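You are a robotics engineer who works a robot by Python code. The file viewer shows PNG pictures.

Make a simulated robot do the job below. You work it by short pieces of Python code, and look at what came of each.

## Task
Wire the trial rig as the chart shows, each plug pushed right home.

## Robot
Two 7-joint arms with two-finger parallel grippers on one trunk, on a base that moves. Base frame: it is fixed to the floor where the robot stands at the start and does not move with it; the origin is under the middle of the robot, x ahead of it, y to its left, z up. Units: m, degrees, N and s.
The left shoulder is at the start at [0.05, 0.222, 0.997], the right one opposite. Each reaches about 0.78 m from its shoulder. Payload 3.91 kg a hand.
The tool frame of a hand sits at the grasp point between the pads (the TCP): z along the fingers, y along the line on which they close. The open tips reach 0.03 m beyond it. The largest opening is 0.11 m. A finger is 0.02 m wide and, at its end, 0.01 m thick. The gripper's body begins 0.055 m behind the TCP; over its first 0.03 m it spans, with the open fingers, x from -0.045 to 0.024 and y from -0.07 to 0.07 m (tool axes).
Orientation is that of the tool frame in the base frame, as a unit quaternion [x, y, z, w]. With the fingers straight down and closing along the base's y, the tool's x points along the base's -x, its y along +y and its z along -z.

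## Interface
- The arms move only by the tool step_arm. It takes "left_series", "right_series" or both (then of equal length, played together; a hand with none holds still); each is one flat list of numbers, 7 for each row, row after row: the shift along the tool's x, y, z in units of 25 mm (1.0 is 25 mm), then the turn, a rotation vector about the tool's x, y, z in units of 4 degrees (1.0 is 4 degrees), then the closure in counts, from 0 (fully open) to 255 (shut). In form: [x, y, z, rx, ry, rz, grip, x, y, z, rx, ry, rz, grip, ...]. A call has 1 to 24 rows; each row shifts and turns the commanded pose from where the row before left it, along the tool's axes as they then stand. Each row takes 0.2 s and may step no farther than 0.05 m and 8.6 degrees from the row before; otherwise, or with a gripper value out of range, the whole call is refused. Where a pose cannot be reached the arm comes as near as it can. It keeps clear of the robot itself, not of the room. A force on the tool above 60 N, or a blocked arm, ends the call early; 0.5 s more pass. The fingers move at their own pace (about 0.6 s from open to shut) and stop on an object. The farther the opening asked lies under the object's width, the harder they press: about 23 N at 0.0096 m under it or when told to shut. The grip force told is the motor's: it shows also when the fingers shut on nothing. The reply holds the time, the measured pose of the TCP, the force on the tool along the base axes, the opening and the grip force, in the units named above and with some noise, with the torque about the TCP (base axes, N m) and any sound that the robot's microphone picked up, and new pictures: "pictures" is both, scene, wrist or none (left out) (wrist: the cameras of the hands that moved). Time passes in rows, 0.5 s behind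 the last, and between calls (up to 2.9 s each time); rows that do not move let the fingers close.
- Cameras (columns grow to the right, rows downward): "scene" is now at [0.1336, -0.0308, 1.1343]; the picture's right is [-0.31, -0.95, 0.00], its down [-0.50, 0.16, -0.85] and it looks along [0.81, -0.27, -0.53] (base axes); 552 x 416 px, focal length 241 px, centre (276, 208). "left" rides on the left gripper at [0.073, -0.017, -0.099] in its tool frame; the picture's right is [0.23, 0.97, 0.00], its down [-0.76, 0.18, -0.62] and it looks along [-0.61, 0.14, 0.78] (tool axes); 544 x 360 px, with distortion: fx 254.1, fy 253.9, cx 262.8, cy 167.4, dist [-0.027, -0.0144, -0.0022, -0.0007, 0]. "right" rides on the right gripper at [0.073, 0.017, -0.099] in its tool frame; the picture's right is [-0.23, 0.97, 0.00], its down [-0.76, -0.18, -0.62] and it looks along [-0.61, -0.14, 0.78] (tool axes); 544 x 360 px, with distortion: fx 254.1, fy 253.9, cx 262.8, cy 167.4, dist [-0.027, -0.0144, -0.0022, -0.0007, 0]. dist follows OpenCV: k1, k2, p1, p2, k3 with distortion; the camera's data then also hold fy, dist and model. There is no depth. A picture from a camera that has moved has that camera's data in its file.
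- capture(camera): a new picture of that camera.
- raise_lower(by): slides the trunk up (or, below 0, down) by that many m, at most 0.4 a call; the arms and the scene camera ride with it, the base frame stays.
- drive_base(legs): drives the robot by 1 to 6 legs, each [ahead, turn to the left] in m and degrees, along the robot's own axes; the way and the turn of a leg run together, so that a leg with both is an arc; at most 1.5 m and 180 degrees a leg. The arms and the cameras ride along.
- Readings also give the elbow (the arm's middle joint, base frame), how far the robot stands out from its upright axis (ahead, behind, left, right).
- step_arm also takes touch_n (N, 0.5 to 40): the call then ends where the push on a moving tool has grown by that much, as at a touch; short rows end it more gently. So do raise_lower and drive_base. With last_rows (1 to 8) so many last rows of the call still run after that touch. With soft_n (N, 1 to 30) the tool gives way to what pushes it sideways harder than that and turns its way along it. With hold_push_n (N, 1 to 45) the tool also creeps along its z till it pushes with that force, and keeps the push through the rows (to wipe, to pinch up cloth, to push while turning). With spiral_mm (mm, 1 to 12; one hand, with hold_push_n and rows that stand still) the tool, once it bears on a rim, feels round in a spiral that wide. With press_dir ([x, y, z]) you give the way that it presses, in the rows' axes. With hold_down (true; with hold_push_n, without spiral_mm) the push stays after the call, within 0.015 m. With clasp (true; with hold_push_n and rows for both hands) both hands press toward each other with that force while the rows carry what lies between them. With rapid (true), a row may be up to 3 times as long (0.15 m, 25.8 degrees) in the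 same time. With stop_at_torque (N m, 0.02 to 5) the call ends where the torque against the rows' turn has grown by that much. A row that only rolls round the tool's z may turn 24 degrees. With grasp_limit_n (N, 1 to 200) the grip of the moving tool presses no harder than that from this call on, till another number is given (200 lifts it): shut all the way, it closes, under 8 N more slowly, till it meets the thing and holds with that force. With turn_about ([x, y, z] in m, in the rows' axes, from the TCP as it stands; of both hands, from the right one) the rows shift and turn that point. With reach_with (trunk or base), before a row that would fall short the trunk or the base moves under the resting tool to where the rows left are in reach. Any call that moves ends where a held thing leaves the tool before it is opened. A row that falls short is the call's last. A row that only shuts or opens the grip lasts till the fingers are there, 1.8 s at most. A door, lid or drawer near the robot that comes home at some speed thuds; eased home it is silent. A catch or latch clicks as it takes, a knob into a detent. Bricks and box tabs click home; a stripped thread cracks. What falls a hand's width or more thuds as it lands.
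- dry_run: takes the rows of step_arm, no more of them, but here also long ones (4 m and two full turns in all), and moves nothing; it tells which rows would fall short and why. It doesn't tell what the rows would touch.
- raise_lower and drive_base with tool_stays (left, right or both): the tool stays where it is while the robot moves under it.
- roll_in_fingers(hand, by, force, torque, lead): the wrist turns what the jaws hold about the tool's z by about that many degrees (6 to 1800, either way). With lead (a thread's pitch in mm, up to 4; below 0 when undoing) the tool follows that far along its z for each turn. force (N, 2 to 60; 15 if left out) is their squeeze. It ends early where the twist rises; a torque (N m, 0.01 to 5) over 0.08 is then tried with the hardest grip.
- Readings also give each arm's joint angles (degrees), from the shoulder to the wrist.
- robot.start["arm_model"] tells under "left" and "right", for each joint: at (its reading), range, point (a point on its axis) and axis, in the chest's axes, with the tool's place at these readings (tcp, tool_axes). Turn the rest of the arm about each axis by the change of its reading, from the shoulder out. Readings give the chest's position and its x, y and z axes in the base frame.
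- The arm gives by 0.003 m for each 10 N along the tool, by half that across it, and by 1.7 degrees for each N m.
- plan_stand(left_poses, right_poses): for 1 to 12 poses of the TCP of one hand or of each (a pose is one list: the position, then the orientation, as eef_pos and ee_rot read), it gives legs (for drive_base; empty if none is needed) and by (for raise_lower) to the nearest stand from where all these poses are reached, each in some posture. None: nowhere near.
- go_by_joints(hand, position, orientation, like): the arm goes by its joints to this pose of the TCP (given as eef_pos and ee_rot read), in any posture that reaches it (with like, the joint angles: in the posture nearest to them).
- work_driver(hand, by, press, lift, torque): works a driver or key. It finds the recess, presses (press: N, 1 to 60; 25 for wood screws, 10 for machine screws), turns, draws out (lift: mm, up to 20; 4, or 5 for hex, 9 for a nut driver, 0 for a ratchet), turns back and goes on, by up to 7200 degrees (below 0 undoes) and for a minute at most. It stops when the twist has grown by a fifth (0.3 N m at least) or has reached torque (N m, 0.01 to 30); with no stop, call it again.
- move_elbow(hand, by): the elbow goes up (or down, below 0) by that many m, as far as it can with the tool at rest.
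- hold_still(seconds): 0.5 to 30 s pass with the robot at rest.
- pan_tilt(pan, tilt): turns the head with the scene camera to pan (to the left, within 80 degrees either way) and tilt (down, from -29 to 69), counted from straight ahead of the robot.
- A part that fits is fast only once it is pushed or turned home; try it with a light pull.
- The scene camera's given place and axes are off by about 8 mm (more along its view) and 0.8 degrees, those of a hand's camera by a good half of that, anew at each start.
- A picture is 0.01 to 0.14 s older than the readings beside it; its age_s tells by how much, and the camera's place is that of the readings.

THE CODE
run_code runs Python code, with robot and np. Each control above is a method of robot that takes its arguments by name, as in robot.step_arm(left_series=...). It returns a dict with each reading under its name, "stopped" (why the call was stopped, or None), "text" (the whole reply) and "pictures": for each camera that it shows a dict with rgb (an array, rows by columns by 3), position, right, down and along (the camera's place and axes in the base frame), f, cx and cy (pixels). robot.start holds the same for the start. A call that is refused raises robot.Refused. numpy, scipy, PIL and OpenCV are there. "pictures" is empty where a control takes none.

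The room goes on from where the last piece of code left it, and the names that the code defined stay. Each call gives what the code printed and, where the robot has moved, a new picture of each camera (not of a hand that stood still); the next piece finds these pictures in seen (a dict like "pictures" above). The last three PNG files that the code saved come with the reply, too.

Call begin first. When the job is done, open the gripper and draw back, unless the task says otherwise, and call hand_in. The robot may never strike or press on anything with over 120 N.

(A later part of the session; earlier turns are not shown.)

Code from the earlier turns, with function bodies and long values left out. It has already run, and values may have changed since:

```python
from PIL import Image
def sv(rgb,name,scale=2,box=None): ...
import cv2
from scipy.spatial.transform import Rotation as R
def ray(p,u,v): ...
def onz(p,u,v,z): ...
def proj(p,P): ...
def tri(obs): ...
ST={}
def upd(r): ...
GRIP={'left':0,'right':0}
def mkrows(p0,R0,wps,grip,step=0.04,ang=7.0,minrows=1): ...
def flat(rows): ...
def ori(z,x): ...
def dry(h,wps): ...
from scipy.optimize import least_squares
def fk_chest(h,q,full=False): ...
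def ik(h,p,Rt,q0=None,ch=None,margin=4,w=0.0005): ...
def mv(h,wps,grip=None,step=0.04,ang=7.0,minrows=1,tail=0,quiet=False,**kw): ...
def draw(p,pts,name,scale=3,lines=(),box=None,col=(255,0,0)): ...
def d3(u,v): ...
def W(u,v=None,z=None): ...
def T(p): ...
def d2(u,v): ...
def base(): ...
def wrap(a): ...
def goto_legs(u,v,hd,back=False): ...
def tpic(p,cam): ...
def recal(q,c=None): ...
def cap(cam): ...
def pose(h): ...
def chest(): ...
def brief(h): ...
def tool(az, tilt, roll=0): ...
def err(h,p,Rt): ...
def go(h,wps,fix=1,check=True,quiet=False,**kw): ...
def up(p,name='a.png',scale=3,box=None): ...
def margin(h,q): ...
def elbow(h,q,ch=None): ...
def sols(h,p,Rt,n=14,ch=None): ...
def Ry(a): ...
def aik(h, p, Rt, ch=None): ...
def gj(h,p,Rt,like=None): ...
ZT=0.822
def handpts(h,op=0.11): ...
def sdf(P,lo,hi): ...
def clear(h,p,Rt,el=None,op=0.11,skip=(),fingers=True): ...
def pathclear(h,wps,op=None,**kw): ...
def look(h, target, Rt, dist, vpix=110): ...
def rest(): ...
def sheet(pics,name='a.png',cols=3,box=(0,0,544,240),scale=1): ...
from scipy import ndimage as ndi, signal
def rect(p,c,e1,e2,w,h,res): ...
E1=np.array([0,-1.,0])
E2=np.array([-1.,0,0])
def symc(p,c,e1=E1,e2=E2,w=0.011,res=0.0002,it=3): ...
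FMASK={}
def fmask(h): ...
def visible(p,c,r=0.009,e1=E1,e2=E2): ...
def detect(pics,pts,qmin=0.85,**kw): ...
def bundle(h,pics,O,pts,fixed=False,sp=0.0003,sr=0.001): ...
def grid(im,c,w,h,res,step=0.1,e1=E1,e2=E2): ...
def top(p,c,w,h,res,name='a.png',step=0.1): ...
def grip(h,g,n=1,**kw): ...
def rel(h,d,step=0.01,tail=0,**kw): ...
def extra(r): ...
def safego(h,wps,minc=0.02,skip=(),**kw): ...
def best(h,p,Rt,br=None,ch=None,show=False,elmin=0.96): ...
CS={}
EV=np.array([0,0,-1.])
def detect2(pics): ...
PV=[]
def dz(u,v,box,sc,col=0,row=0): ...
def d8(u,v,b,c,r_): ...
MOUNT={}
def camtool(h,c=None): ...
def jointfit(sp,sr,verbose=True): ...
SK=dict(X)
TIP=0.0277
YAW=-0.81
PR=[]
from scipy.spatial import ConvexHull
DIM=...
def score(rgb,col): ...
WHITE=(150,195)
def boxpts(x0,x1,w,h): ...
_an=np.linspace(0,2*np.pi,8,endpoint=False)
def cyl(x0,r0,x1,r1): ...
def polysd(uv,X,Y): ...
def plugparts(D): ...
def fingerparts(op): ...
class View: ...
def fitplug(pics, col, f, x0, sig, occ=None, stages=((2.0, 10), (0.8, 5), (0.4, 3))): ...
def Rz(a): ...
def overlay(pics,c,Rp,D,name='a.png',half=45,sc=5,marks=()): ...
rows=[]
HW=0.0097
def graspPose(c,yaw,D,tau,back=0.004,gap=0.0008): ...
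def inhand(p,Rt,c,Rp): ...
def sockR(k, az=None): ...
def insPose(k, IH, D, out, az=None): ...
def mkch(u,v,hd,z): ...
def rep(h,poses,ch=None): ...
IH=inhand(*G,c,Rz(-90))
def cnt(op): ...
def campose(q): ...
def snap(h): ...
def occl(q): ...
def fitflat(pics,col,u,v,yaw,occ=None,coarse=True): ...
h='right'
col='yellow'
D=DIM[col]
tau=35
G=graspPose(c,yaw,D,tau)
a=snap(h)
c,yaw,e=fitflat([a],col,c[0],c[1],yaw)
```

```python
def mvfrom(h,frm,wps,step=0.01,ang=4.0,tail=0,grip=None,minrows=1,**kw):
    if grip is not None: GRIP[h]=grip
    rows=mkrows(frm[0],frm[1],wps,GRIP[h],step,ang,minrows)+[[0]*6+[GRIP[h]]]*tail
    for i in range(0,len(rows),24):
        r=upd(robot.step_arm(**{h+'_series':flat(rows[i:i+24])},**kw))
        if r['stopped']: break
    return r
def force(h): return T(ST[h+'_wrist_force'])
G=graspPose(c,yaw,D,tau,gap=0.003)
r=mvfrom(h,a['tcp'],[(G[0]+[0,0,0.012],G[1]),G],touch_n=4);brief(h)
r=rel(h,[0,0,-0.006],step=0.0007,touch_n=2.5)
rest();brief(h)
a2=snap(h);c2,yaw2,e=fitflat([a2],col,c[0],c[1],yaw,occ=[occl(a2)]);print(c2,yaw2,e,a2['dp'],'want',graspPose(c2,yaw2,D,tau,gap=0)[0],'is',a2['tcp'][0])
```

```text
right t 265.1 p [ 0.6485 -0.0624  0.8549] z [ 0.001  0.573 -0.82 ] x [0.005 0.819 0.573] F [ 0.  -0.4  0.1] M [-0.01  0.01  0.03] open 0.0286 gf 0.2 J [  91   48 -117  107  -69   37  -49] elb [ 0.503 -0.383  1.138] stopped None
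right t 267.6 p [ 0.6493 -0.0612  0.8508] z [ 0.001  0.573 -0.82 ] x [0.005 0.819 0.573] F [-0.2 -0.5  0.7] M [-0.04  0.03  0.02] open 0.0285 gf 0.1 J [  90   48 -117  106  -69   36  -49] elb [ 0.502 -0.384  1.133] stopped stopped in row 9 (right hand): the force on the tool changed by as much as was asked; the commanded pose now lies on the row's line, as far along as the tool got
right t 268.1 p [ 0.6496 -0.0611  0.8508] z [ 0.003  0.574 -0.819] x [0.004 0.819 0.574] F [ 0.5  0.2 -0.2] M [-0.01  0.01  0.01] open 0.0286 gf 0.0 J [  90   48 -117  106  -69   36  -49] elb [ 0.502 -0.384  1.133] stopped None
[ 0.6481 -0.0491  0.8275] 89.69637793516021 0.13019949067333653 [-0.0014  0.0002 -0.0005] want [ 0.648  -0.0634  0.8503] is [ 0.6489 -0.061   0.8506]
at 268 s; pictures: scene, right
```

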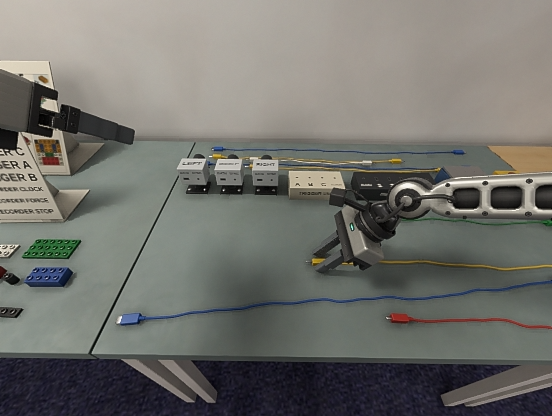

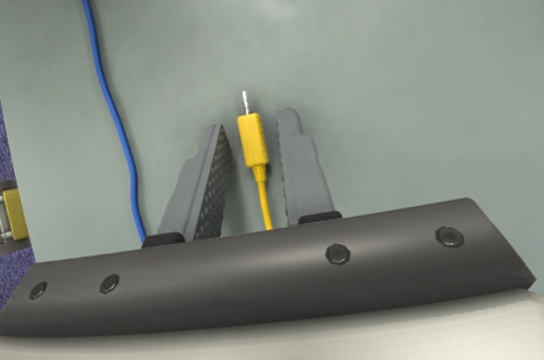

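```python
def relpos(h,col,c,yaw):
    q=snap(h);c2,y2,e=fitflat([q],col,c[0],c[1],yaw,occ=[occl(q)],coarse=False);return q,c2,y2
def nudge(h,d,tail=0,**kw):
    Rt=pose(h)[1];n=max(1,int(np.ceil(np.linalg.norm(d)/0.02)))
    row=list(Rt.inv().apply(np.array(d,float)/n)/0.025)+[0,0,0,GRIP[h]]
    return upd(robot.step_arm(**{h+'_series':flat([row]*n+[[0]*6+[GRIP[h]]]*tail)},**kw))
for d in ([0,0,0.001],[0,-0.001,0],[0,-0.001,0],[0,-0.001,0],[0,-0.001,0],[0,0.001,0],[0,0.001,0],[-0.001,0,0],[-0.001,0,0],[-0.001,0,0],[0.001,0,0],[0.001,0,0]):
    nudge(h,d,tail=1);q,c3,y3=relpos(h,col,c2,yaw2)
    print(np.array(d)*1000,'img',((q['tcp'][0]-c3)[:2]*1000).round(2),'tcp',((pose(h)[0]-c2)*1000).round(2),'cam',((pose(h)[0]+q['dp']-c2)*1000).round(2))
```

```text
[0. 0. 1.] img [ -0.29 -11.79] tcp [ -0.56 -11.58  23.7 ] cam [ -1.4  -11.73  23.84]
[ 0. -1.  0.] img [ -0.09 -12.83] tcp [  0.24 -12.49  24.6 ] cam [ -0.51 -13.38  23.45]
[ 0. -1.  0.] img [ -0.26 -13.94] tcp [ -1.25 -15.28  22.5 ] cam [ -0.1  -14.86  23.32]
[ 0. -1.  0.] img [ -0.18 -14.86] tcp [ -0.48 -16.7   21.8 ] cam [  0.02 -15.5   24.74]
[ 0. -1.  0.] img [ -0.28 -15.79] tcp [ -0.7  -15.72  22.3 ] cam [  0.32 -17.03  23.05]
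[0. 1. 0.] img [ -0.44 -14.86] tcp [  0.42 -15.8   21.9 ] cam [ -0.56 -15.85  22.22]
[0. 1. 0.] img [ -0.08 -13.48] tcp [ -0.43 -14.48  24.2 ] cam [ -1.32 -13.69  23.15]
[-1.  0.  0.] img [ -1.21 -13.3 ] tcp [ -0.89 -14.03  24.2 ] cam [ -1.19 -13.58  23.51]
[-1.  0.  0.] img [ -2.43 -13.17] tcp [ -1.16 -13.46  22.7 ] cam [ -2.12 -13.33  22.8 ]
[-1.  0.  0.] img [ -3.35 -13.22] tcp [ -3.82 -13.96  23.2 ] cam [ -4.27 -13.82  23.04]
[1. 0. 0.] img [ -2.22 -13.35] tcp [ -1.64 -13.62  23.1 ] cam [ -1.54 -14.21  23.02]
[1. 0. 0.] img [ -1.18 -13.4 ] tcp [ -0.99 -14.95  22.8 ] cam [ -0.88 -14.1   23.32]
at 275 s; pictures: scene
```

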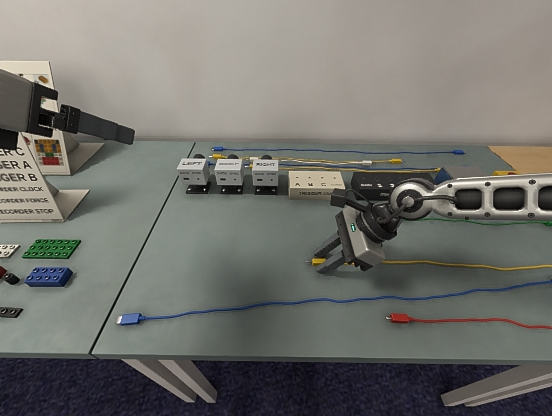

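```python
nudge(h,[0.0012,-0.0006,0])
grip(h,255,2);brief(h)
def toolpic(q):
    t=dict(q);t['raw_t'],t['raw_R']=MOUNT[q['cam']];return recal(t)
def Rih(tau):   # plug frame in the tool frame for tilt tau
    return tool(0,tau).inv()
def fithand(q,col,tau,a0,hgt,sig=(0.004,0.0005,0.001,0.5,2,0.5)):
    # plug pose in the tool frame from the hand's own picture; params: along a, w, n, roll, pitch, yaw
    D=DIM[col];R0=Rih(tau);t=toolpic(q)
    f=lambda x:(R0.apply([x[0],x[1],x[2]]),R0*R.from_rotvec(np.radians(x[3:6])),D)
    x,e=fitplug([t],col,f,[a0,0,hgt,0,0,0],sig,occ=[fingerparts(q['op'])],stages=((1.5,8),(0.8,5),(0.4,3)))
    return f(x)[:2],x,e,t
q=snap(h);hgt=-(TIP*np.cos(np.radians(tau))+HW*np.sin(np.radians(tau))+0.0007-D['H']/2)
IH,x,e,t=fithand(q,col,tau,0.0143,hgt);print(x,e,hgt);i1=overlay([t],*IH,D,name=None)
nudge(h,[0,0,0.03],tail=1);brief(h)
q=snap(h);IH,x,e,t=fithand(q,col,tau,0.0143,hgt);print(x,e);i2=overlay([t],*IH,D,name=None)
Image.fromarray(np.hstack([i1,i2])).save('a.png')
```

```text
right t 275.9 p [ 0.6476 -0.0646  0.8508] z [ 0.003  0.574 -0.819] x [0.004 0.819 0.574] F [-0.1  0.2 -0.2] M [-0.02  0.02  0.  ] open 0.0111 gf 22.9 J [  90   49 -117  107  -69   37  -50] elb [ 0.5   -0.387  1.136] stopped None
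[ 0.0144  0.0001 -0.0209  0.2999  0.3164 -0.8044] 0.1015000679876162 -0.02345420305941022
right t 276.7 p [ 0.6468 -0.0643  0.8828] z [ 0.004  0.573 -0.819] x [0.004 0.819 0.573] F [0.3 0.2 0.8] M [ 0.02 -0.03  0.01] open 0.0111 gf 22.1 J [  94   50 -116  109  -68   40  -47] elb [ 0.493 -0.39   1.149] stopped None
[ 0.0149  0.0002 -0.0236  0.2463 -0.0572  0.0579] 0.07257053258863636
at 277 s; pictures: scene, right, a.png
```

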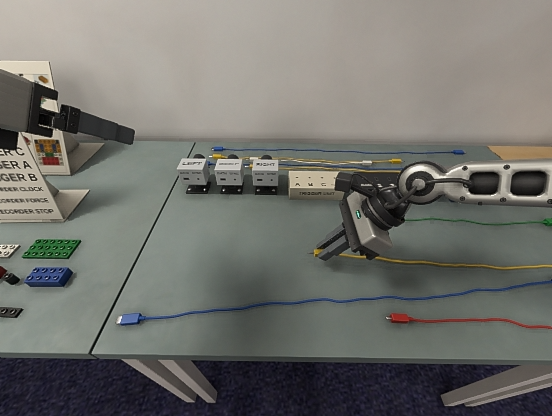

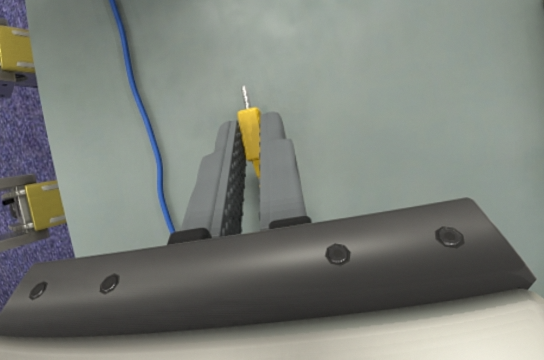

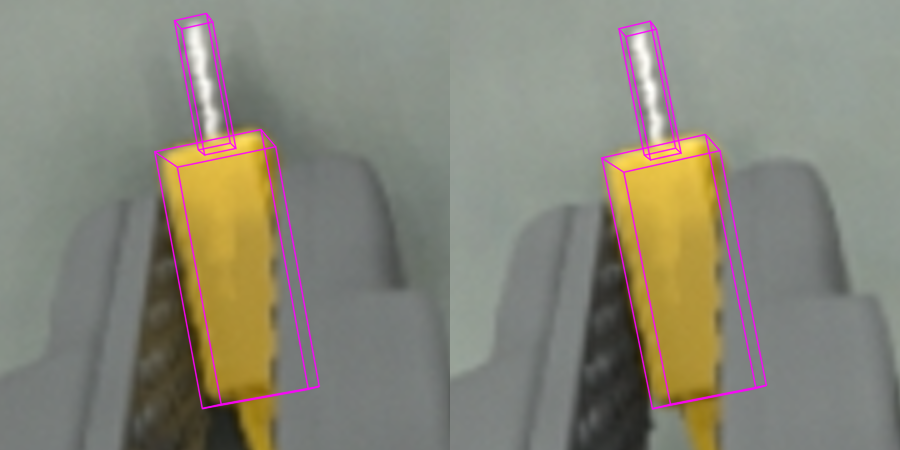

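```python
IH=(Rih(tau).apply([0.0148,0,-0.0233]),Rih(tau));k='MS'
P=insPose(k,IH,D,D['pl']+0.025)
p0,R0=pose(h)
wps=[(p0+[0.02,0.02,0.05],R0),(P[0]+[-0.04,-0.03,0.04],P[1]*R.identity()),P]
print(pathclear(h,wps),dry(h,wps))
mv(h,wps,step=0.025,ang=5)
rest();q=snap(h);draw(q,[SK[x] for x in CS],'a.png',3,box=(100,0,444,200))
```

```text
(np.float64(0.0367), 'table') every row is in reach
right t 282.7 p [0.8017 0.147  0.8943] z [ 0.575 -0.007 -0.818] x [ 0.818 -0.015  0.575] F [-0.  -0.7  1. ] M [-0.    0.01  0.01] open 0.0111 gf 22.7 J [  92  -11 -115   62 -113   62   87] elb [ 0.579 -0.099  1.152] stopped None
at 283 s; pictures: scene, right, a.png
```

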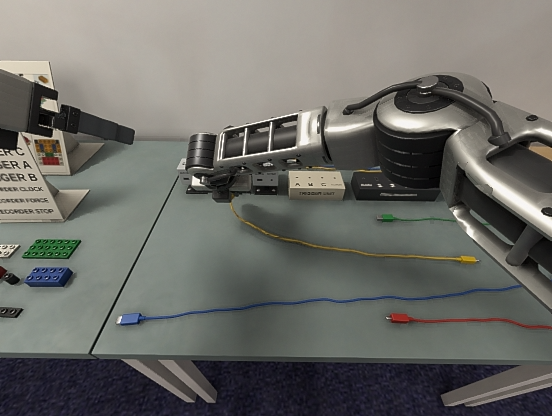

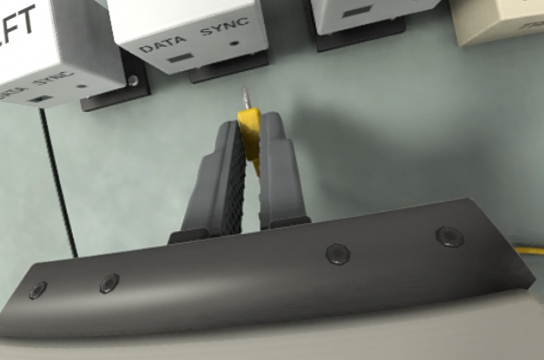

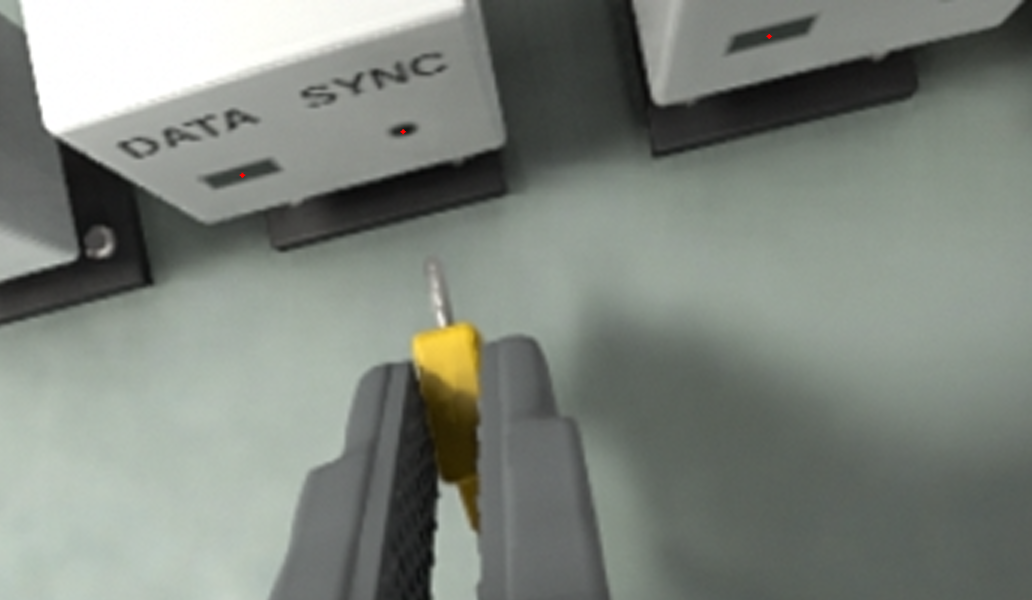

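```python
USED=set()
def handmask(q,IH=None,D=None):
    t=toolpic(q);m=np.zeros((360,544),np.uint8)
    parts=fingerparts(q['op'])
    if IH is not None: parts=parts+[IH[0]+IH[1].apply(P) for P in plugparts(D)[:3]]
    for P in parts: cv2.fillConvexPoly(m,cv2.convexHull(np.round(proj(t,P)).astype(np.int32)),1)
    poly=[(0,280),(40,256),(475,195),(544,275),(544,360),(0,360)] if q['cam']=='right' else [(0,240),(36,197),(465,252),(505,322),(544,322),(544,360),(0,360)]
    cv2.fillPoly(m,[np.array(poly)],1)
    return cv2.dilate(m,np.ones((5,5)))>0
def pnp(q,IH=None,D=None,verbose=True,qmin=0.9):
    h=q['cam'];old=FMASK[h];FMASK[h]=handmask(q,IH,D);obs=[]
    try:
        for k,c in SK.items():
            if k in USED: continue
            d=c-q['position'];dist=np.linalg.norm(d);d/=dist
            e1,e2,inc=(E1,EV,d[0]) if k in CS else (E1,E2,-d[2])
            rnd=k in('LS','MS','RS','tA','tB','tC','tCLK','rCLK','rS','sr')
            if inc>0.2 and dist<0.4 and visible(q,c,0.006 if rnd else 0.009,e1,e2):
                c2,qq=symc(q,c,e1,e2,w=0.008 if rnd else 0.0105)
                uv=proj(q,c2)[0]
                if qq>qmin and np.linalg.norm(uv-proj(q,c)[0])<5: obs.append((k,uv))
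    finally: FMASK[h]=old
    p0,R0=q['tcp']
    def mk(x):
        t=dict(q);Rt=R.from_rotvec(x[3:])*R0;p=p0+x[:3];t['tcp']=(p,Rt)
        t['raw_t']=p+Rt.apply(MOUNT[h][0]);t['raw_R']=Rt*MOUNT[h][1];return recal(t)
    if not obs:
        if verbose:print('pnp: no sockets')
        return q
    f=lambda x:np.r_[(proj(mk(x),[SK[k] for k,_ in obs])-np.array([u for _,u in obs])).ravel()/0.15,x[:3]/0.0005,x[3:]/0.001]
    s_=least_squares(f,np.zeros(6),x_scale=0.001,loss='soft_l1')
    if verbose:print('pnp',[k for k,_ in obs],'shift mm',(s_.x[:3]*1000).round(2),'res px',(np.abs(s_.fun[:-6]).max()*0.15).round(2))
    return mk(s_.x)
def tiperr(q,k,IH,D,az=None):
    p,Rt=q['tcp'];tip=p+Rt.apply(IH[0]+IH[1].apply([D['L']/2+D['pl'],0,0]));Rp=sockR(k,az)
    return Rp.inv().apply(tip-SK[k])*1000,np.degrees((Rp.inv()*Rt*IH[1]).as_rotvec())
_,x,e,t=fithand(q,col,tau,0.0148,-0.0233);print(x,e)
q=pnp(q,IH,D);print(tiperr(q,k,IH,D))
mvfrom(h,q['tcp'],[insPose(k,IH,D,D['pl']+0.003)],tail=1)
q=pnp(snap(h),IH,D);print(tiperr(q,k,IH,D))
def showins(q,k,IH,D,name='a.png'):
    p,Rt=q['tcp'];return overlay([q],p+Rt.apply(IH[0]),Rt*IH[1],D,name=name,marks=[SK[k]],half=55,sc=6)
showins(q,k,IH,D);
```

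```text
[ 0.0152  0.0004 -0.0258  0.2189 -0.3055  0.6757] 0.09671030039280455
pnp ['LD', 'LS', 'MD', 'MS'] shift mm [ 0.26  0.29 -1.01] res px 0.1
(array([-21.8317,   0.0024,  -3.1972]), array([ 0.2314, -0.0478, -0.1731]))
pnp ['LS', 'MD', 'MS', 'RD', 'RS'] shift mm [ 0.65  0.64 -0.95] res px 0.17
(array([-3.5484, -0.8385,  0.8095]), array([ 0.1311, -0.0616, -0.2001]))
at 284 s; pictures: scene, right, a.png
```

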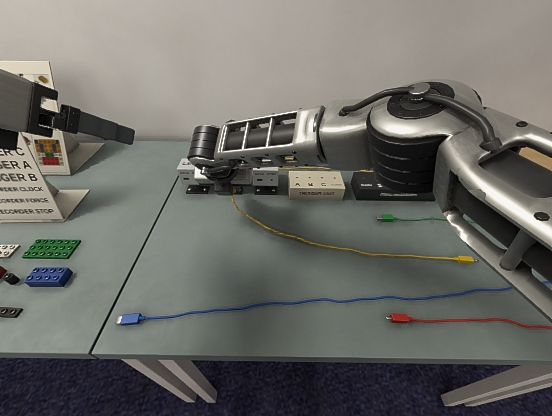

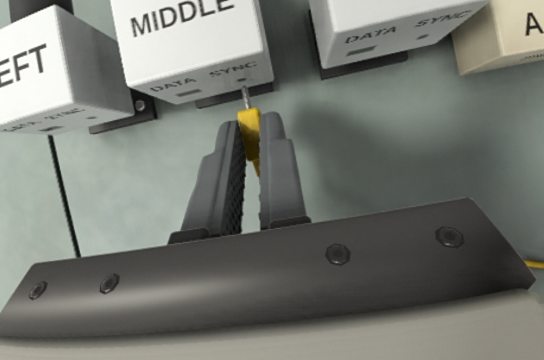

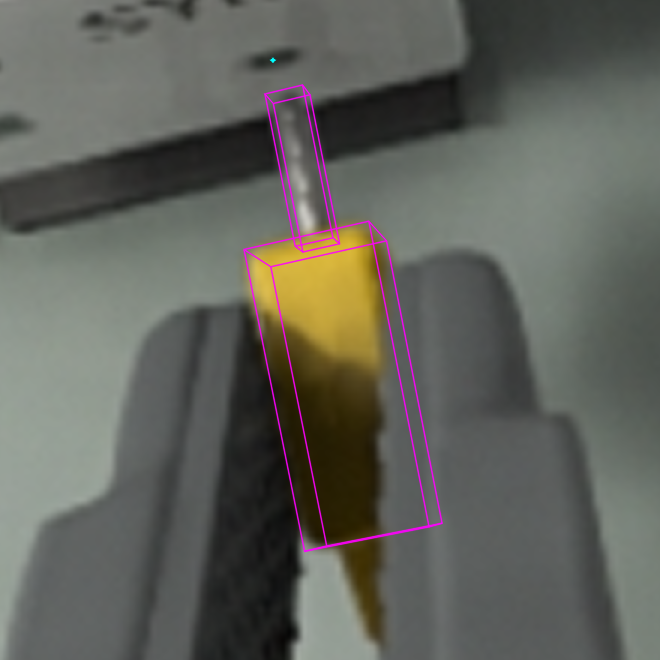

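```python
def sounds(r):
    return [l for l in r['text'].split('\n') if not any(l.startswith(x) for x in('t:','left_','right_','trunk tr','robot x','stands','chest','head','left joints','right joints'))]
mvfrom(h,q['tcp'],[insPose(k,IH,D,D['pl']+0.002)],tail=1)
q=pnp(snap(h),IH,D);print(tiperr(q,k,IH,D))
A=sockR(k).apply([1,0,0]);Rs=sockR(k)
for i in range(6):
    r=nudge(h,A*0.001,tail=2);F=Rs.inv().apply(force(h));q=snap(h)
    print(i,F.round(1),tiperr(q,k,IH,D)[0].round(1),sounds(r))
    if F[0]<-6: break
showins(pnp(q,IH,D),k,IH,D);
```

```text
pnp ['LS', 'MD', 'RD', 'RS'] shift mm [ 0.8   0.41 -0.1 ] res px 0.12
(array([-2.4084,  0.326 ,  0.3328]), array([-0.3355, -0.1196,  0.3705]))
0 [-0.  -0.5 -0.3] [-1.7  0.1  0.4] ['stops so far: 1']
1 [ 0.5 -0.1 -0.3] [-1.1  0.6  0.4] ['stops so far: 1']
2 [-1.5 -0.9 -0.2] [-0.1  0.2  1.3] ['stops so far: 1']
3 [-1.7 -0.5  0.5] [0.2 0.1 1.7] ['stops so far: 1']
4 [-1.5 -1.   1.2] [ 1.2 -0.4  2.6] ['stops so far: 1']
5 [-3.  -2.5  2.7] [1.8 0.4 1.7] ['stops so far: 1']
pnp ['LS', 'MD', 'RD', 'RS'] shift mm [ 1.41 -0.51  0.07] res px 0.13
at 289 s; pictures: scene, right, a.png
```

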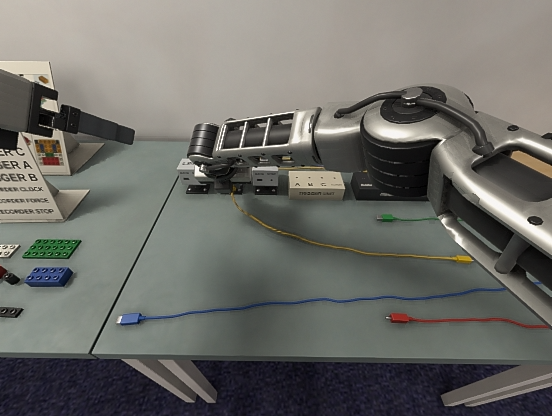

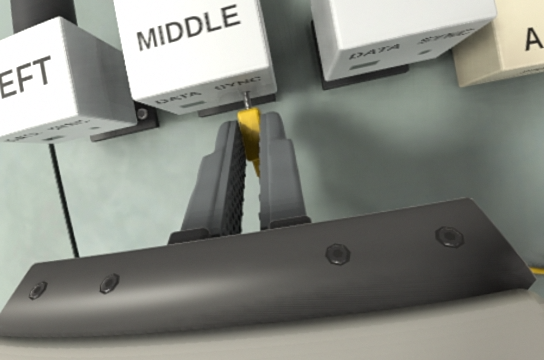

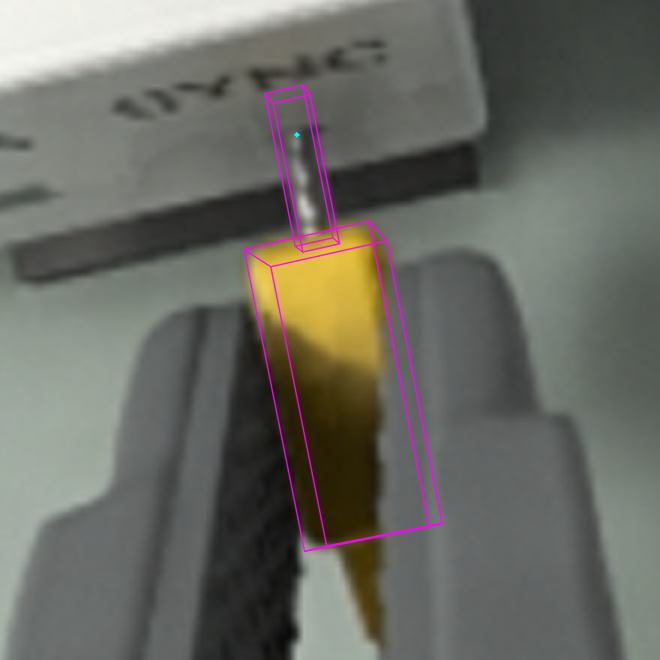

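```python
def sounds(r):
    return [l for l in r['text'].split('\n') if not any(l.startswith(x) for x in('t:','left_','right_','trunk tr','robot x','stands','chest','head','left joints','right joints','stops so far'))]
def push(h,k,IH,D,az=None,n=14,fmax=16,step=0.001,gain=0.0001):
    Rs=sockR(k,az);F=Rs.inv().apply(force(h))
    for i in range(n):
        lat=np.where(np.abs(F[1:])>1.0,np.clip(F[1:]*gain,-0.0005,0.0005),0)
        r=nudge(h,Rs.apply([step,*lat]),tail=2);F=Rs.inv().apply(force(h));q=snap(h)
        print(i,F.round(1),tiperr(q,k,IH,D,az)[0].round(1),ST[h+'_opening'],sounds(r))
        if F[0]<-fmax or r['stopped']: break
    return q
q=push(h,k,IH,D);q=pnp(q,IH,D);print(tiperr(q,k,IH,D));showins(q,k,IH,D);
```

```text
0 [-3.7 -3.3  1.9] [ 2.2 -0.2  1.4] 0.0111 []
1 [-3.4 -2.3  1.9] [2.6 0.6 1.9] 0.0111 []
2 [-4.7 -1.8  2.5] [3.4 0.6 2.4] 0.0111 []
3 [-3.2 -0.6  2.4] [ 5.  -0.7  2.2] 0.0111 []
4 [-2.3 -0.6  1.8] [ 5.  -0.6  2.1] 0.0111 []
5 [-3.9 -0.6  1.6] [ 5.4 -0.7  2.2] 0.0111 []
6 [-5.5 -2.1  2.1] [ 6.5 -0.2  3.1] 0.0111 []
7 [-6.5 -1.9  1.5] [ 6.9 -0.2  3.1] 0.0111 []
8 [-7.6 -2.   2.3] [7.  0.6 2.3] 0.0111 []
9 [-9.9 -1.9  1.8] [8.1 0.6 2.6] 0.0111 []
10 [-9.6 -1.9  1. ] [8.1 0.6 2.6] 0.0111 []
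11 [-11.2  -1.9   0.9] [9.  0.4 1.7] 0.0111 []
12 [-9.1 -0.4  0.6] [11.5  0.5  2.9] 0.0111 []
13 [-8.8 -0.8  1.8] [12.   0.5  2.9] 0.0111 ['heard: snap']
pnp: no sockets
(array([11.9596,  0.4617,  2.8767]), array([-0.4084,  0.4388,  0.5692]))
at 299 s; pictures: scene, right, a.png
```

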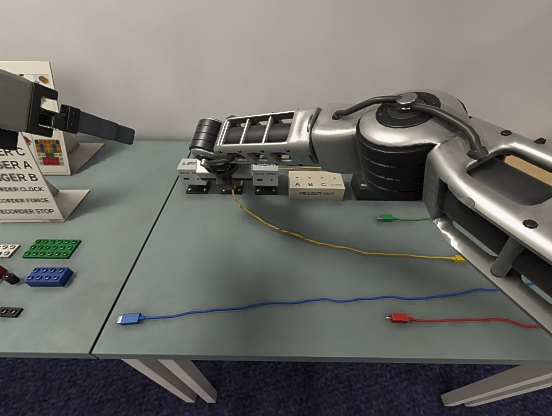

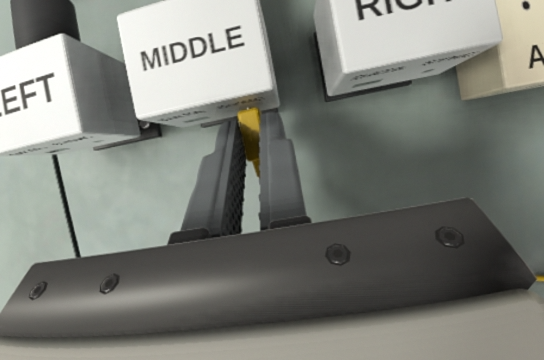

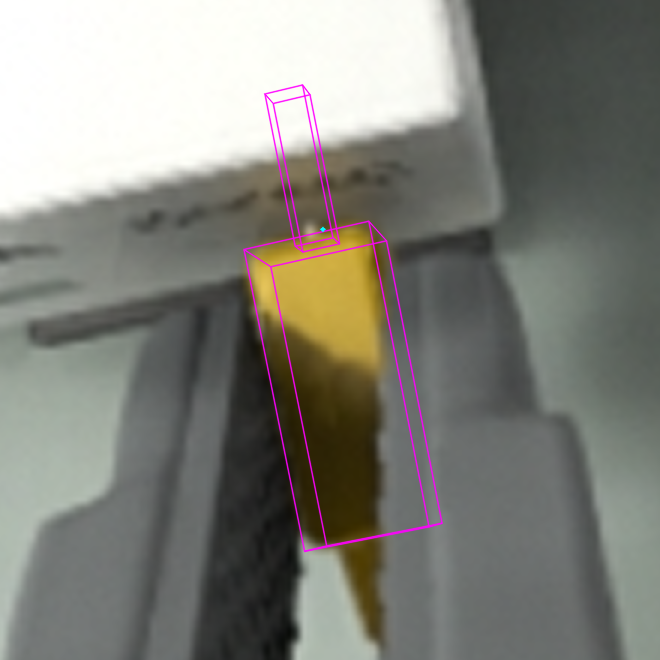

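```python
q=push(h,k,IH,D,n=6,fmax=17);showins(q,k,IH,D);
```

```text
0 [-9.3  0.2  0. ] [12.6 -0.9  2.6] 0.0111 []
1 [-8.9 -1.4  0.9] [13.  -0.7  2. ] 0.0111 []
2 [-11.9  -2.7   1. ] [13.1  0.5  2.2] 0.0111 []
3 [-14.4  -2.7   2.3] [13.1  0.4  2.3] 0.0111 []
4 [-16.1  -2.7   2.8] [13.1  0.9  1.7] 0.0111 []
5 [-19.9  -4.8   2.3] [13.   0.3  2.4] 0.0111 []
at 303 s; pictures: scene, a.png
```

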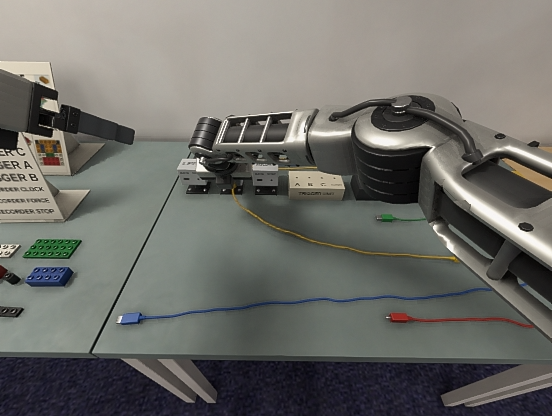

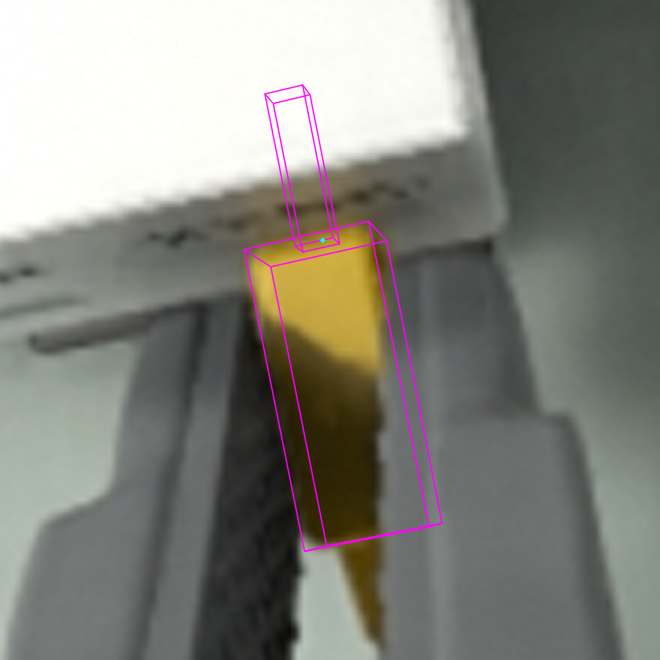

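```python
def unload(h,k,az=None,n=6):
    Rs=sockR(k,az)
    for i in range(n):
        F=Rs.inv().apply(force(h))
        if F[0]>-3.0 and np.abs(F[1:]).max()<2.5: break
        nudge(h,Rs.apply([min(0,(F[0]+1.5)*0.00027),F[1]*0.00012,F[2]*0.00012]),tail=2)
    print('unloaded',Rs.inv().apply(force(h)).round(1))
def seatfit(pics,k,col,az=None,occ=None):
    D=DIM[col];Rs=sockR(k,az)
    f=lambda x:(SK[k]+Rs.apply([-D['L']/2-x[0],x[1],x[2]]),Rs*R.from_rotvec(np.radians(x[3:6])),D)
    x,e=fitplug(pics,col,f,np.zeros(6),[0.003,0.0004,0.0004,3,1,1],occ=occ,stages=((1.5,8),(0.8,5),(0.4,3)))
    print(k,'gap mm %.2f'%(x[0]*1000),(x[1:3]*1000).round(1),x[3:].round(1),'e',round(e,3));return f(x)
unload(h,k)
grip(h,cnt(D['W']+0.010),2)
USED.add(k)
nudge(h,[-0.008,0,0.02]);nudge(h,[-0.035,0,0.02],tail=1);brief(h)
q=pnp(snap(h));overlay([q],*seatfit([q],k,col,occ=[occl(q)]),sc=6);
```

```text
unloaded [-2.2  2.2 -1.9]
right t 308.0 p [0.7974 0.1441 0.9407] z [ 0.573 -0.007 -0.819] x [ 0.819 -0.008  0.573] F [ 0.2  1.1 -0.1] M [-0.02 -0.    0.  ] open 0.0209 gf 0.1 J [  98   -9 -111   67 -110   66   85] elb [ 0.584 -0.112  1.177] stopped None
pnp ['LD', 'LS', 'MD', 'RD', 'RS'] shift mm [ 1.09  0.1  -0.4 ] res px 0.08
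MS gap mm -0.13 [0.  0.1] [-3.3  0.1  0.4] e 0.137
at 308 s; pictures: scene, right, a.png
```

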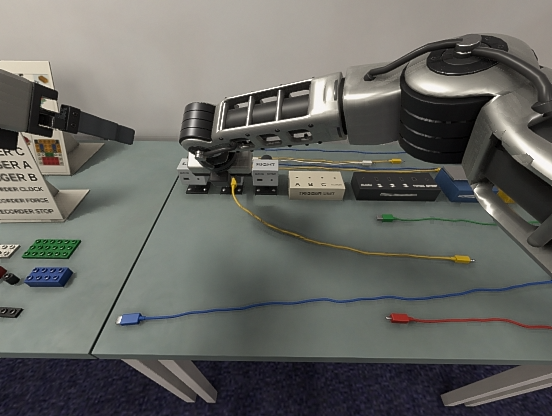

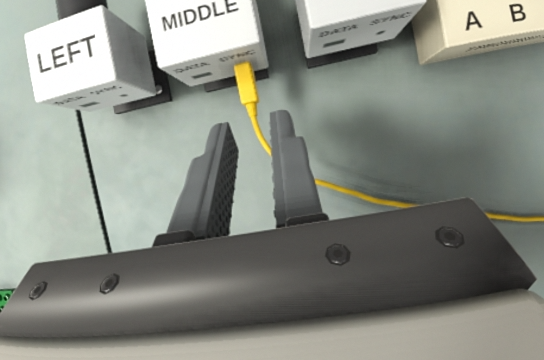

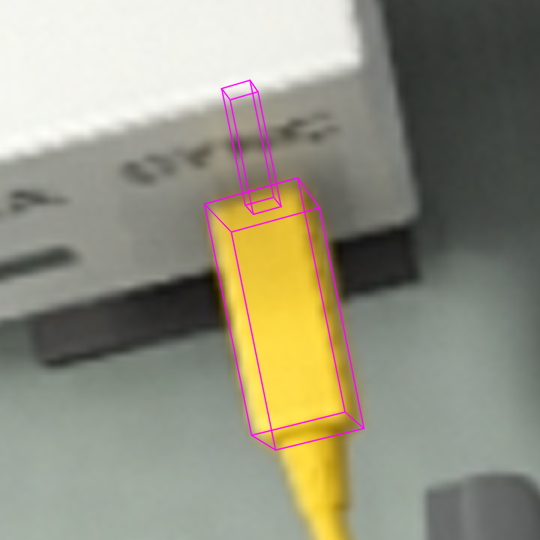

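```python
sc=cap('scene');print(onz(sc,464,259,ZT+0.005))
safego(h,[([0.72,0.0,1.08],tool(0,45)),([0.68,-0.25,1.12],tool(-20,40))],fix=0,quiet=True)
pw=[0.66,-0.33,1.10];Rw=tool(-60,35)
gj(h,pw,Rw,best(h,pw,Rw,-1,show=True,elmin=1.1)[0])
c=onz(sc,464,259,ZT+0.005);yaw=-90;tau=45
G=graspPose(c,yaw,D,tau)
safego(h,[(G[0]+[0,0,0.10],G[1]),(G[0]+[0,0,0.035],G[1])],grip=cnt(0.03),fix=0)
a=snap(h)
def findplug(q,col,c,rad=0.03):
    # coarse search of a plug's body near c on the table: returns centre and axis (deg, mod 180)
    D=DIM[col];res=0.0005;c=np.array([c[0],c[1],ZT+D['H']*0.6])
    S=score(rect(q,c,E1,E2,rad+0.02,rad+0.02,res),col)>0.5
    kk=int(0.008/res)|1;B=cv2.morphologyEx(S.astype(np.uint8),cv2.MORPH_OPEN,cv2.getStructuringElement(cv2.MORPH_ELLIPSE,(kk,kk)))
    lab,n=ndi.label(B);out=[]
    for i in range(1,n+1):
        yy,xx=np.nonzero(lab==i)
        P=c+((xx[:,None]*res-rad-0.02)*E1+(yy[:,None]*res-rad-0.02)*E2)
        if len(P)*res*res<0.00015: continue
        m=P.mean(0);w_,v_=np.linalg.eigh(np.cov(P[:,:2].T));out.append((np.linalg.norm(m-c),m,np.degrees(np.arctan2(v_[1,1],v_[0,1]))))
    out.sort(key=lambda t:t[0]);return out[0][1:]
def locate(q,col,c,yaw,occ=True):
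    c1,y1=findplug(q,col,c);y1=yaw+(y1-yaw+90)%180-90
    return fitflat([q],col,c1[0],c1[1],y1,occ=[occl(q)] if occ else None,coarse=False)
c,yaw,e=locate(a,col,c,yaw);print(c,yaw,e);overlay([a],c,Rz(yaw),D);
```

```text
[ 0.6513 -0.3459  0.827 ]
[ 140.   63. -126.  117.   79.  -99.  -76.] [ 0.394 -0.432  1.249] 16.0 0.339
right t 316.1 p [ 0.6588 -0.3304  1.1002] z [ 0.284 -0.496 -0.821] x [ 0.41  -0.711  0.571] F [ 0.6  0.5 -0.2] M [-0.03  0.02  0.  ] open 0.0209 gf 0.0 J [ 136   64 -122  117   78 -101  -77] elb [ 0.396 -0.436  1.241] stopped None
right t 318.0 p [ 0.6503 -0.3268  0.8833] z [-0.001 -0.71  -0.704] x [-0.001 -0.704  0.71 ] F [0.2 0.3 1.7] M [ 0.01 -0.01  0.01] open 0.03 gf 0.2 J [ 101   48 -130  107   65  -97  -28] elb [ 0.5   -0.383  1.171] stopped None
[ 0.6564 -0.3518  0.8275] -95.609543953923 0.13554419771971588
at 318 s; pictures: scene, right, a.png
```

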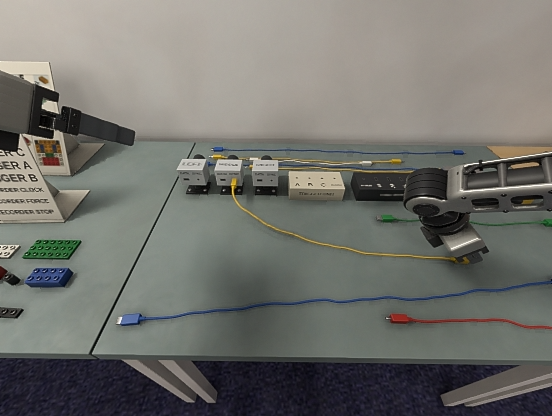

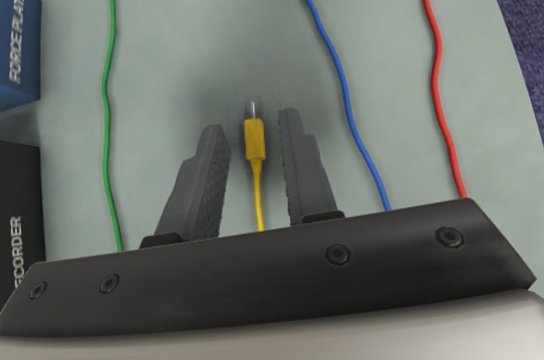

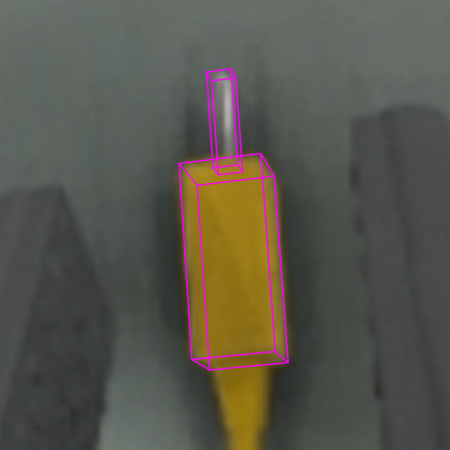

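```python
def descend(h,col,c,yaw,tau,a,back=0.004,op=None,side=0.0):
    D=DIM[col]
    def GP(c,yaw,gap):
        p,Rt=graspPose(c,yaw,D,tau,back,gap);return p+Rz(yaw).apply([0,side,0]),Rt
    r=mvfrom(h,a['tcp'],[GP(c,yaw,0.016)],touch_n=4,grip=None if op is None else cnt(op),tail=1)
    if r['stopped']: raise RuntimeError(r['stopped'])
    a=snap(h);c,yaw,e=fitflat([a],col,c[0],c[1],yaw,occ=[occl(a)],coarse=False)
    G=GP(c,yaw,0.016);mvfrom(h,a['tcp'],[G]);
    r=mvfrom(h,G,[GP(c,yaw,0.004)],touch_n=3,step=0.003)
    if r['stopped']: brief(h);raise RuntimeError(r['stopped'])
    r=rel(h,[0,0,-0.008],step=0.0007,touch_n=2.5,quiet=True)
    a=snap(h);zt=a['tcp'][0][2];print('touch',bool(r['stopped']),'z-nominal mm',round((zt-GP(c,yaw,0)[0][2])*1000,1),force(h).round(1))
    if zt-GP(c,yaw,0)[0][2]>0.0025: raise RuntimeError('touched high')
    nudge(h,[0,0,0.0005],tail=1)
    a=snap(h);c,yaw,e=fitflat([a],col,c[0],c[1],yaw,occ=[occl(a)],coarse=False)
    d=GP(c,yaw,0)[0]-a['tcp'][0];d[2]=0;print('plug',c,round(yaw,1),round(e,2),'corr',(d*1000).round(1))
    if np.linalg.norm(d)>0.005: raise RuntimeError('large correction')
    nudge(h,d,tail=1);return c,yaw
def nomhand(D,tau,back):
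    t=np.radians(tau);return TIP*np.sin(t)+HW*np.cos(t)+back-D['L']/2,-(TIP*np.cos(t)+HW*abs(np.sin(t))+0.001-D['H']/2)
def closeup(h,col,tau,back=0.004,lift=0.03):
    D=DIM[col];grip(h,255,2);print('open',ST[h+'_opening'],'gf',ST[h+'_grasp_force'])
    r=rel(h,[0,0,lift],step=0.01,touch_n=4,tail=1,quiet=True);print(r['stopped'],sounds(r))
    a0,hg=nomhand(D,tau,back);q=snap(h)
    IH,x,e,t=fithand(q,col,tau,a0,hg,sig=(0.004,0.0003,0.0003,0.3,0.5,0.3));print('in hand',x,'nom',round(a0,4),round(hg,4),'e',round(e,3),'open',q['op'])
    overlay([t],*IH,D)
    return (Rih(tau).apply([x[0],0,hg]),Rih(tau))
c,yaw=descend(h,col,c,yaw,tau,a)
IH=closeup(h,col,tau)
```

```text
touch True z-nominal mm -0.8 [-0.4 -0.3  0.9]
plug [ 0.6564 -0.3516  0.8275] -96.0 0.18 corr [ 0.1 -0.2  0. ]
open 0.011 gf 23.1
None []
in hand [ 0.0177  0.0001 -0.0221  0.003   0.0129 -0.0007] nom 0.0169 -0.0219 e 0.07 open 0.011
at 327 s; pictures: scene, right, a.png
```

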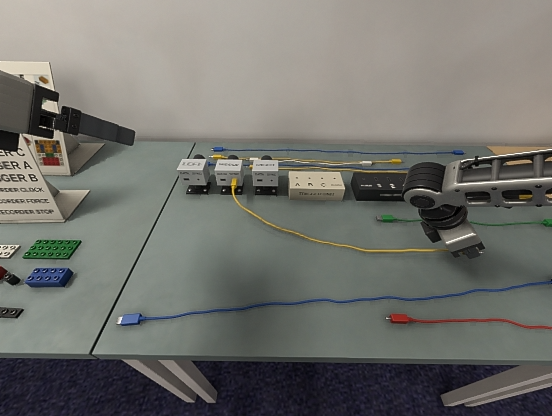

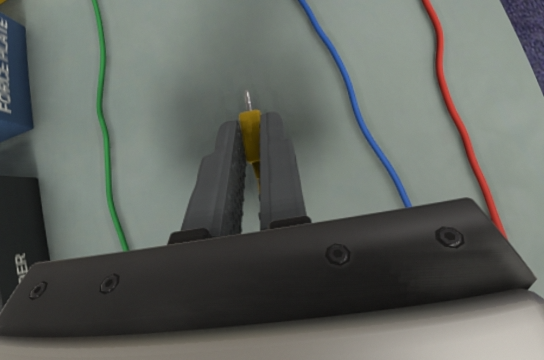

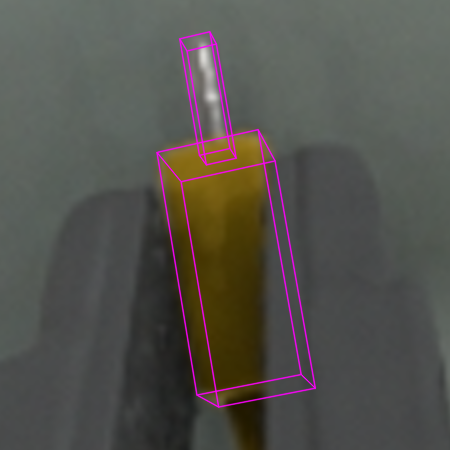

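```python
k='tA';az=-125
P=insPose(k,IH,D,D['pl']+0.02,az);p0,R0=pose(h)
wps=[(p0+[0.03,0.04,0.07],R0),(P[0]+[-0.07,-0.06,0.05],P[1]),(P[0]+[0,0,0.02],P[1]),P]
print(pathclear(h,wps),dry(h,wps))
r=mv(h,wps,step=0.025,ang=5)
Ro=tool(-45,72);po=look('left',SK[k]+[0,0,0.02],Ro,0.27,70);print(po)
safego('left',[(po+[0,0,0.06],Ro),(po,Ro)],grip=cnt(0.05),fix=0,minc=0.015)
rest()
def twoview(h,o,k,IH,col,tau,az=None,name='a.png'):
    D=DIM[col];q=pnp(snap(h),IH,D);w=pnp(snap(o));p,Rt=q['tcp']
    R0=Rih(tau);x0=R0.inv().apply(IH[0])
    def f(x): return p+Rt.apply(R0.apply(x[:3])),Rt*R0*R.from_rotvec(np.radians(x[3:6])),D
    x,e=fitplug([q,w],col,f,[*x0,0,0,0],[0.003,0.0005,0.002,0.5,4,0.5],occ=[occl(q),occl(q)+occl(w)],stages=((1.5,8),(0.8,5),(0.4,3)))
    print('two-view',((x[:3]-x0)*1000).round(1),x[3:].round(1),round(e,3))
    overlay([q,w],*f(x),name=name,marks=[SK[k]],half=50)
    return (R0.apply(x[:3]),R0*R.from_rotvec(np.radians(x[3:6]))),q,w
IH2,q,w=twoview(h,'left',k,IH,col,tau,az);print(tiperr(q,k,IH,D,az),tiperr(q,k,IH2,D,az))
```

```text
(np.float64(0.0306), 'trig') every row is in reach
right t 333.4 p [ 0.8827 -0.0365  0.9248] z [ 0.411  0.573 -0.709] x [-0.409 -0.579 -0.705] F [-0.3  0.1 -0.2] M [-0.03 -0.02  0.02] open 0.011 gf 23.4 J [ 79  27 -86  63 102 -42 -30] elb [ 0.559 -0.291  1.094] stopped None
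[0.7883 0.0888 0.9382]
Traceback (most recent call last):
  File "code64", line 8, in <module>
    safego('left',[(po+[0,0,0.06],Ro),(po,Ro)],grip=cnt(0.05),fix=0,minc=0.015)
    ~~~~~~^^^^^^^^^^^^^^^^^^^^^^^^^^^^^^^^^^^^^^^^^^^^^^^^^^^^^^^^^^^^^^^^^^^^^
  File "code37", line 5, in safego
    if c[0]<min(minc,c0[0]-0.001): raise RuntimeError('clearance %s start %s'%(c,c0))
                                   ^^^^^^^^^^^^^^^^^^^^^^^^^^^^^^^^^^^^^^^^^^^^^^^^^^
RuntimeError: clearance (np.float64(0.0122), 'cams') start (np.float64(0.1953), 'chart')
at 333 s; pictures: scene, right
```

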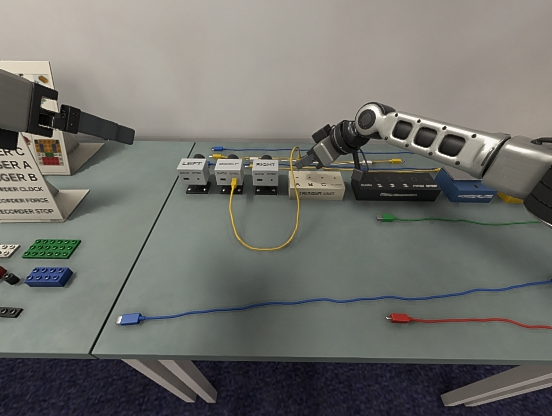

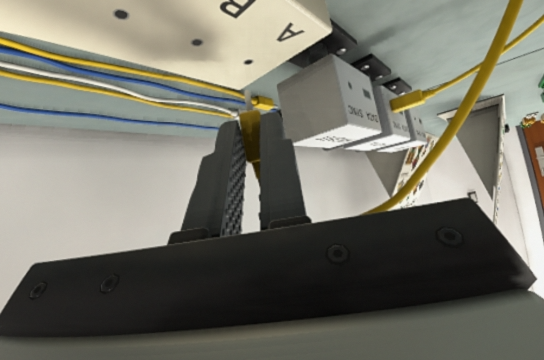

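```python
Ro=tool(-42,72);po=look('left',SK[k]+[0,0,0.02],Ro,0.32,70);print(po)
safego('left',[(po+[0,0,0.06],Ro),(po,Ro)],grip=cnt(0.05),fix=0,minc=0.015)
rest()
def twoview(h,o,k,IH,col,tau,az=None,name='a.png'):
    D=DIM[col];q=pnp(snap(h),IH,D);w=pnp(snap(o));p,Rt=q['tcp']
    R0=Rih(tau);x0=R0.inv().apply(IH[0])
    def f(x): return p+Rt.apply(R0.apply(x[:3])),Rt*R0*R.from_rotvec(np.radians(x[3:6])),D
    x,e=fitplug([q,w],col,f,[*x0,0,0,0],[0.003,0.0005,0.002,0.5,4,0.5],occ=[occl(q),occl(q)[:0]+occl(w)+nearfinger(q,w)],stages=((1.5,8),(0.8,5),(0.4,3)))
    print('two-view',((x[:3]-x0)*1000).round(1),x[3:].round(1),round(e,3))
    overlay([q,w],*f(x),name=name,marks=[SK[k]],half=50)
    return (R0.apply(x[:3]),R0*R.from_rotvec(np.radians(x[3:6]))),q,w
def nearfinger(q,w):
    p,Rt=q['tcp'];y=Rt.inv().apply(w['position']-p)[1];F=occl(q)
    return F[2:] if y>0 else F[:2]
IH2,q,w=twoview(h,'left',k,IH,col,tau,az);print(tiperr(q,k,IH,D,az),tiperr(q,k,IH2,D,az))
```

```text
[0.755  0.1129 0.9671]
left t 336.1 p [0.7517 0.1109 0.9658] z [ 0.704 -0.639 -0.31 ] x [ 0.229 -0.209  0.951] F [-0.8  0.6  0.2] M [0.03 0.03 0.01] open 0.0501 gf 0.0 J [  74   50  -95  115    2  -25 -103] elb [0.492 0.487 1.085] stopped None
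pnp ['MD', 'RD', 'RS', 'tA', 'tB'] shift mm [-0.32 -0.44 -0.9 ] res px 1.45
pnp ['MD', 'tA', 'tB', 'tC', 'tCLK'] shift mm [0.35 0.18 0.02] res px 0.06
two-view [ 0.3 -0.  -1.3] [0.  0.  0.1] 0.201
(array([-17.0499,   4.1478,   0.7427]), array([0.3506, 0.0365, 0.0927])) (array([-16.7844,   4.1702,  -0.6044]), array([0.3906, 0.048 , 0.146 ]))
at 337 s; pictures: scene, left, a.png
```

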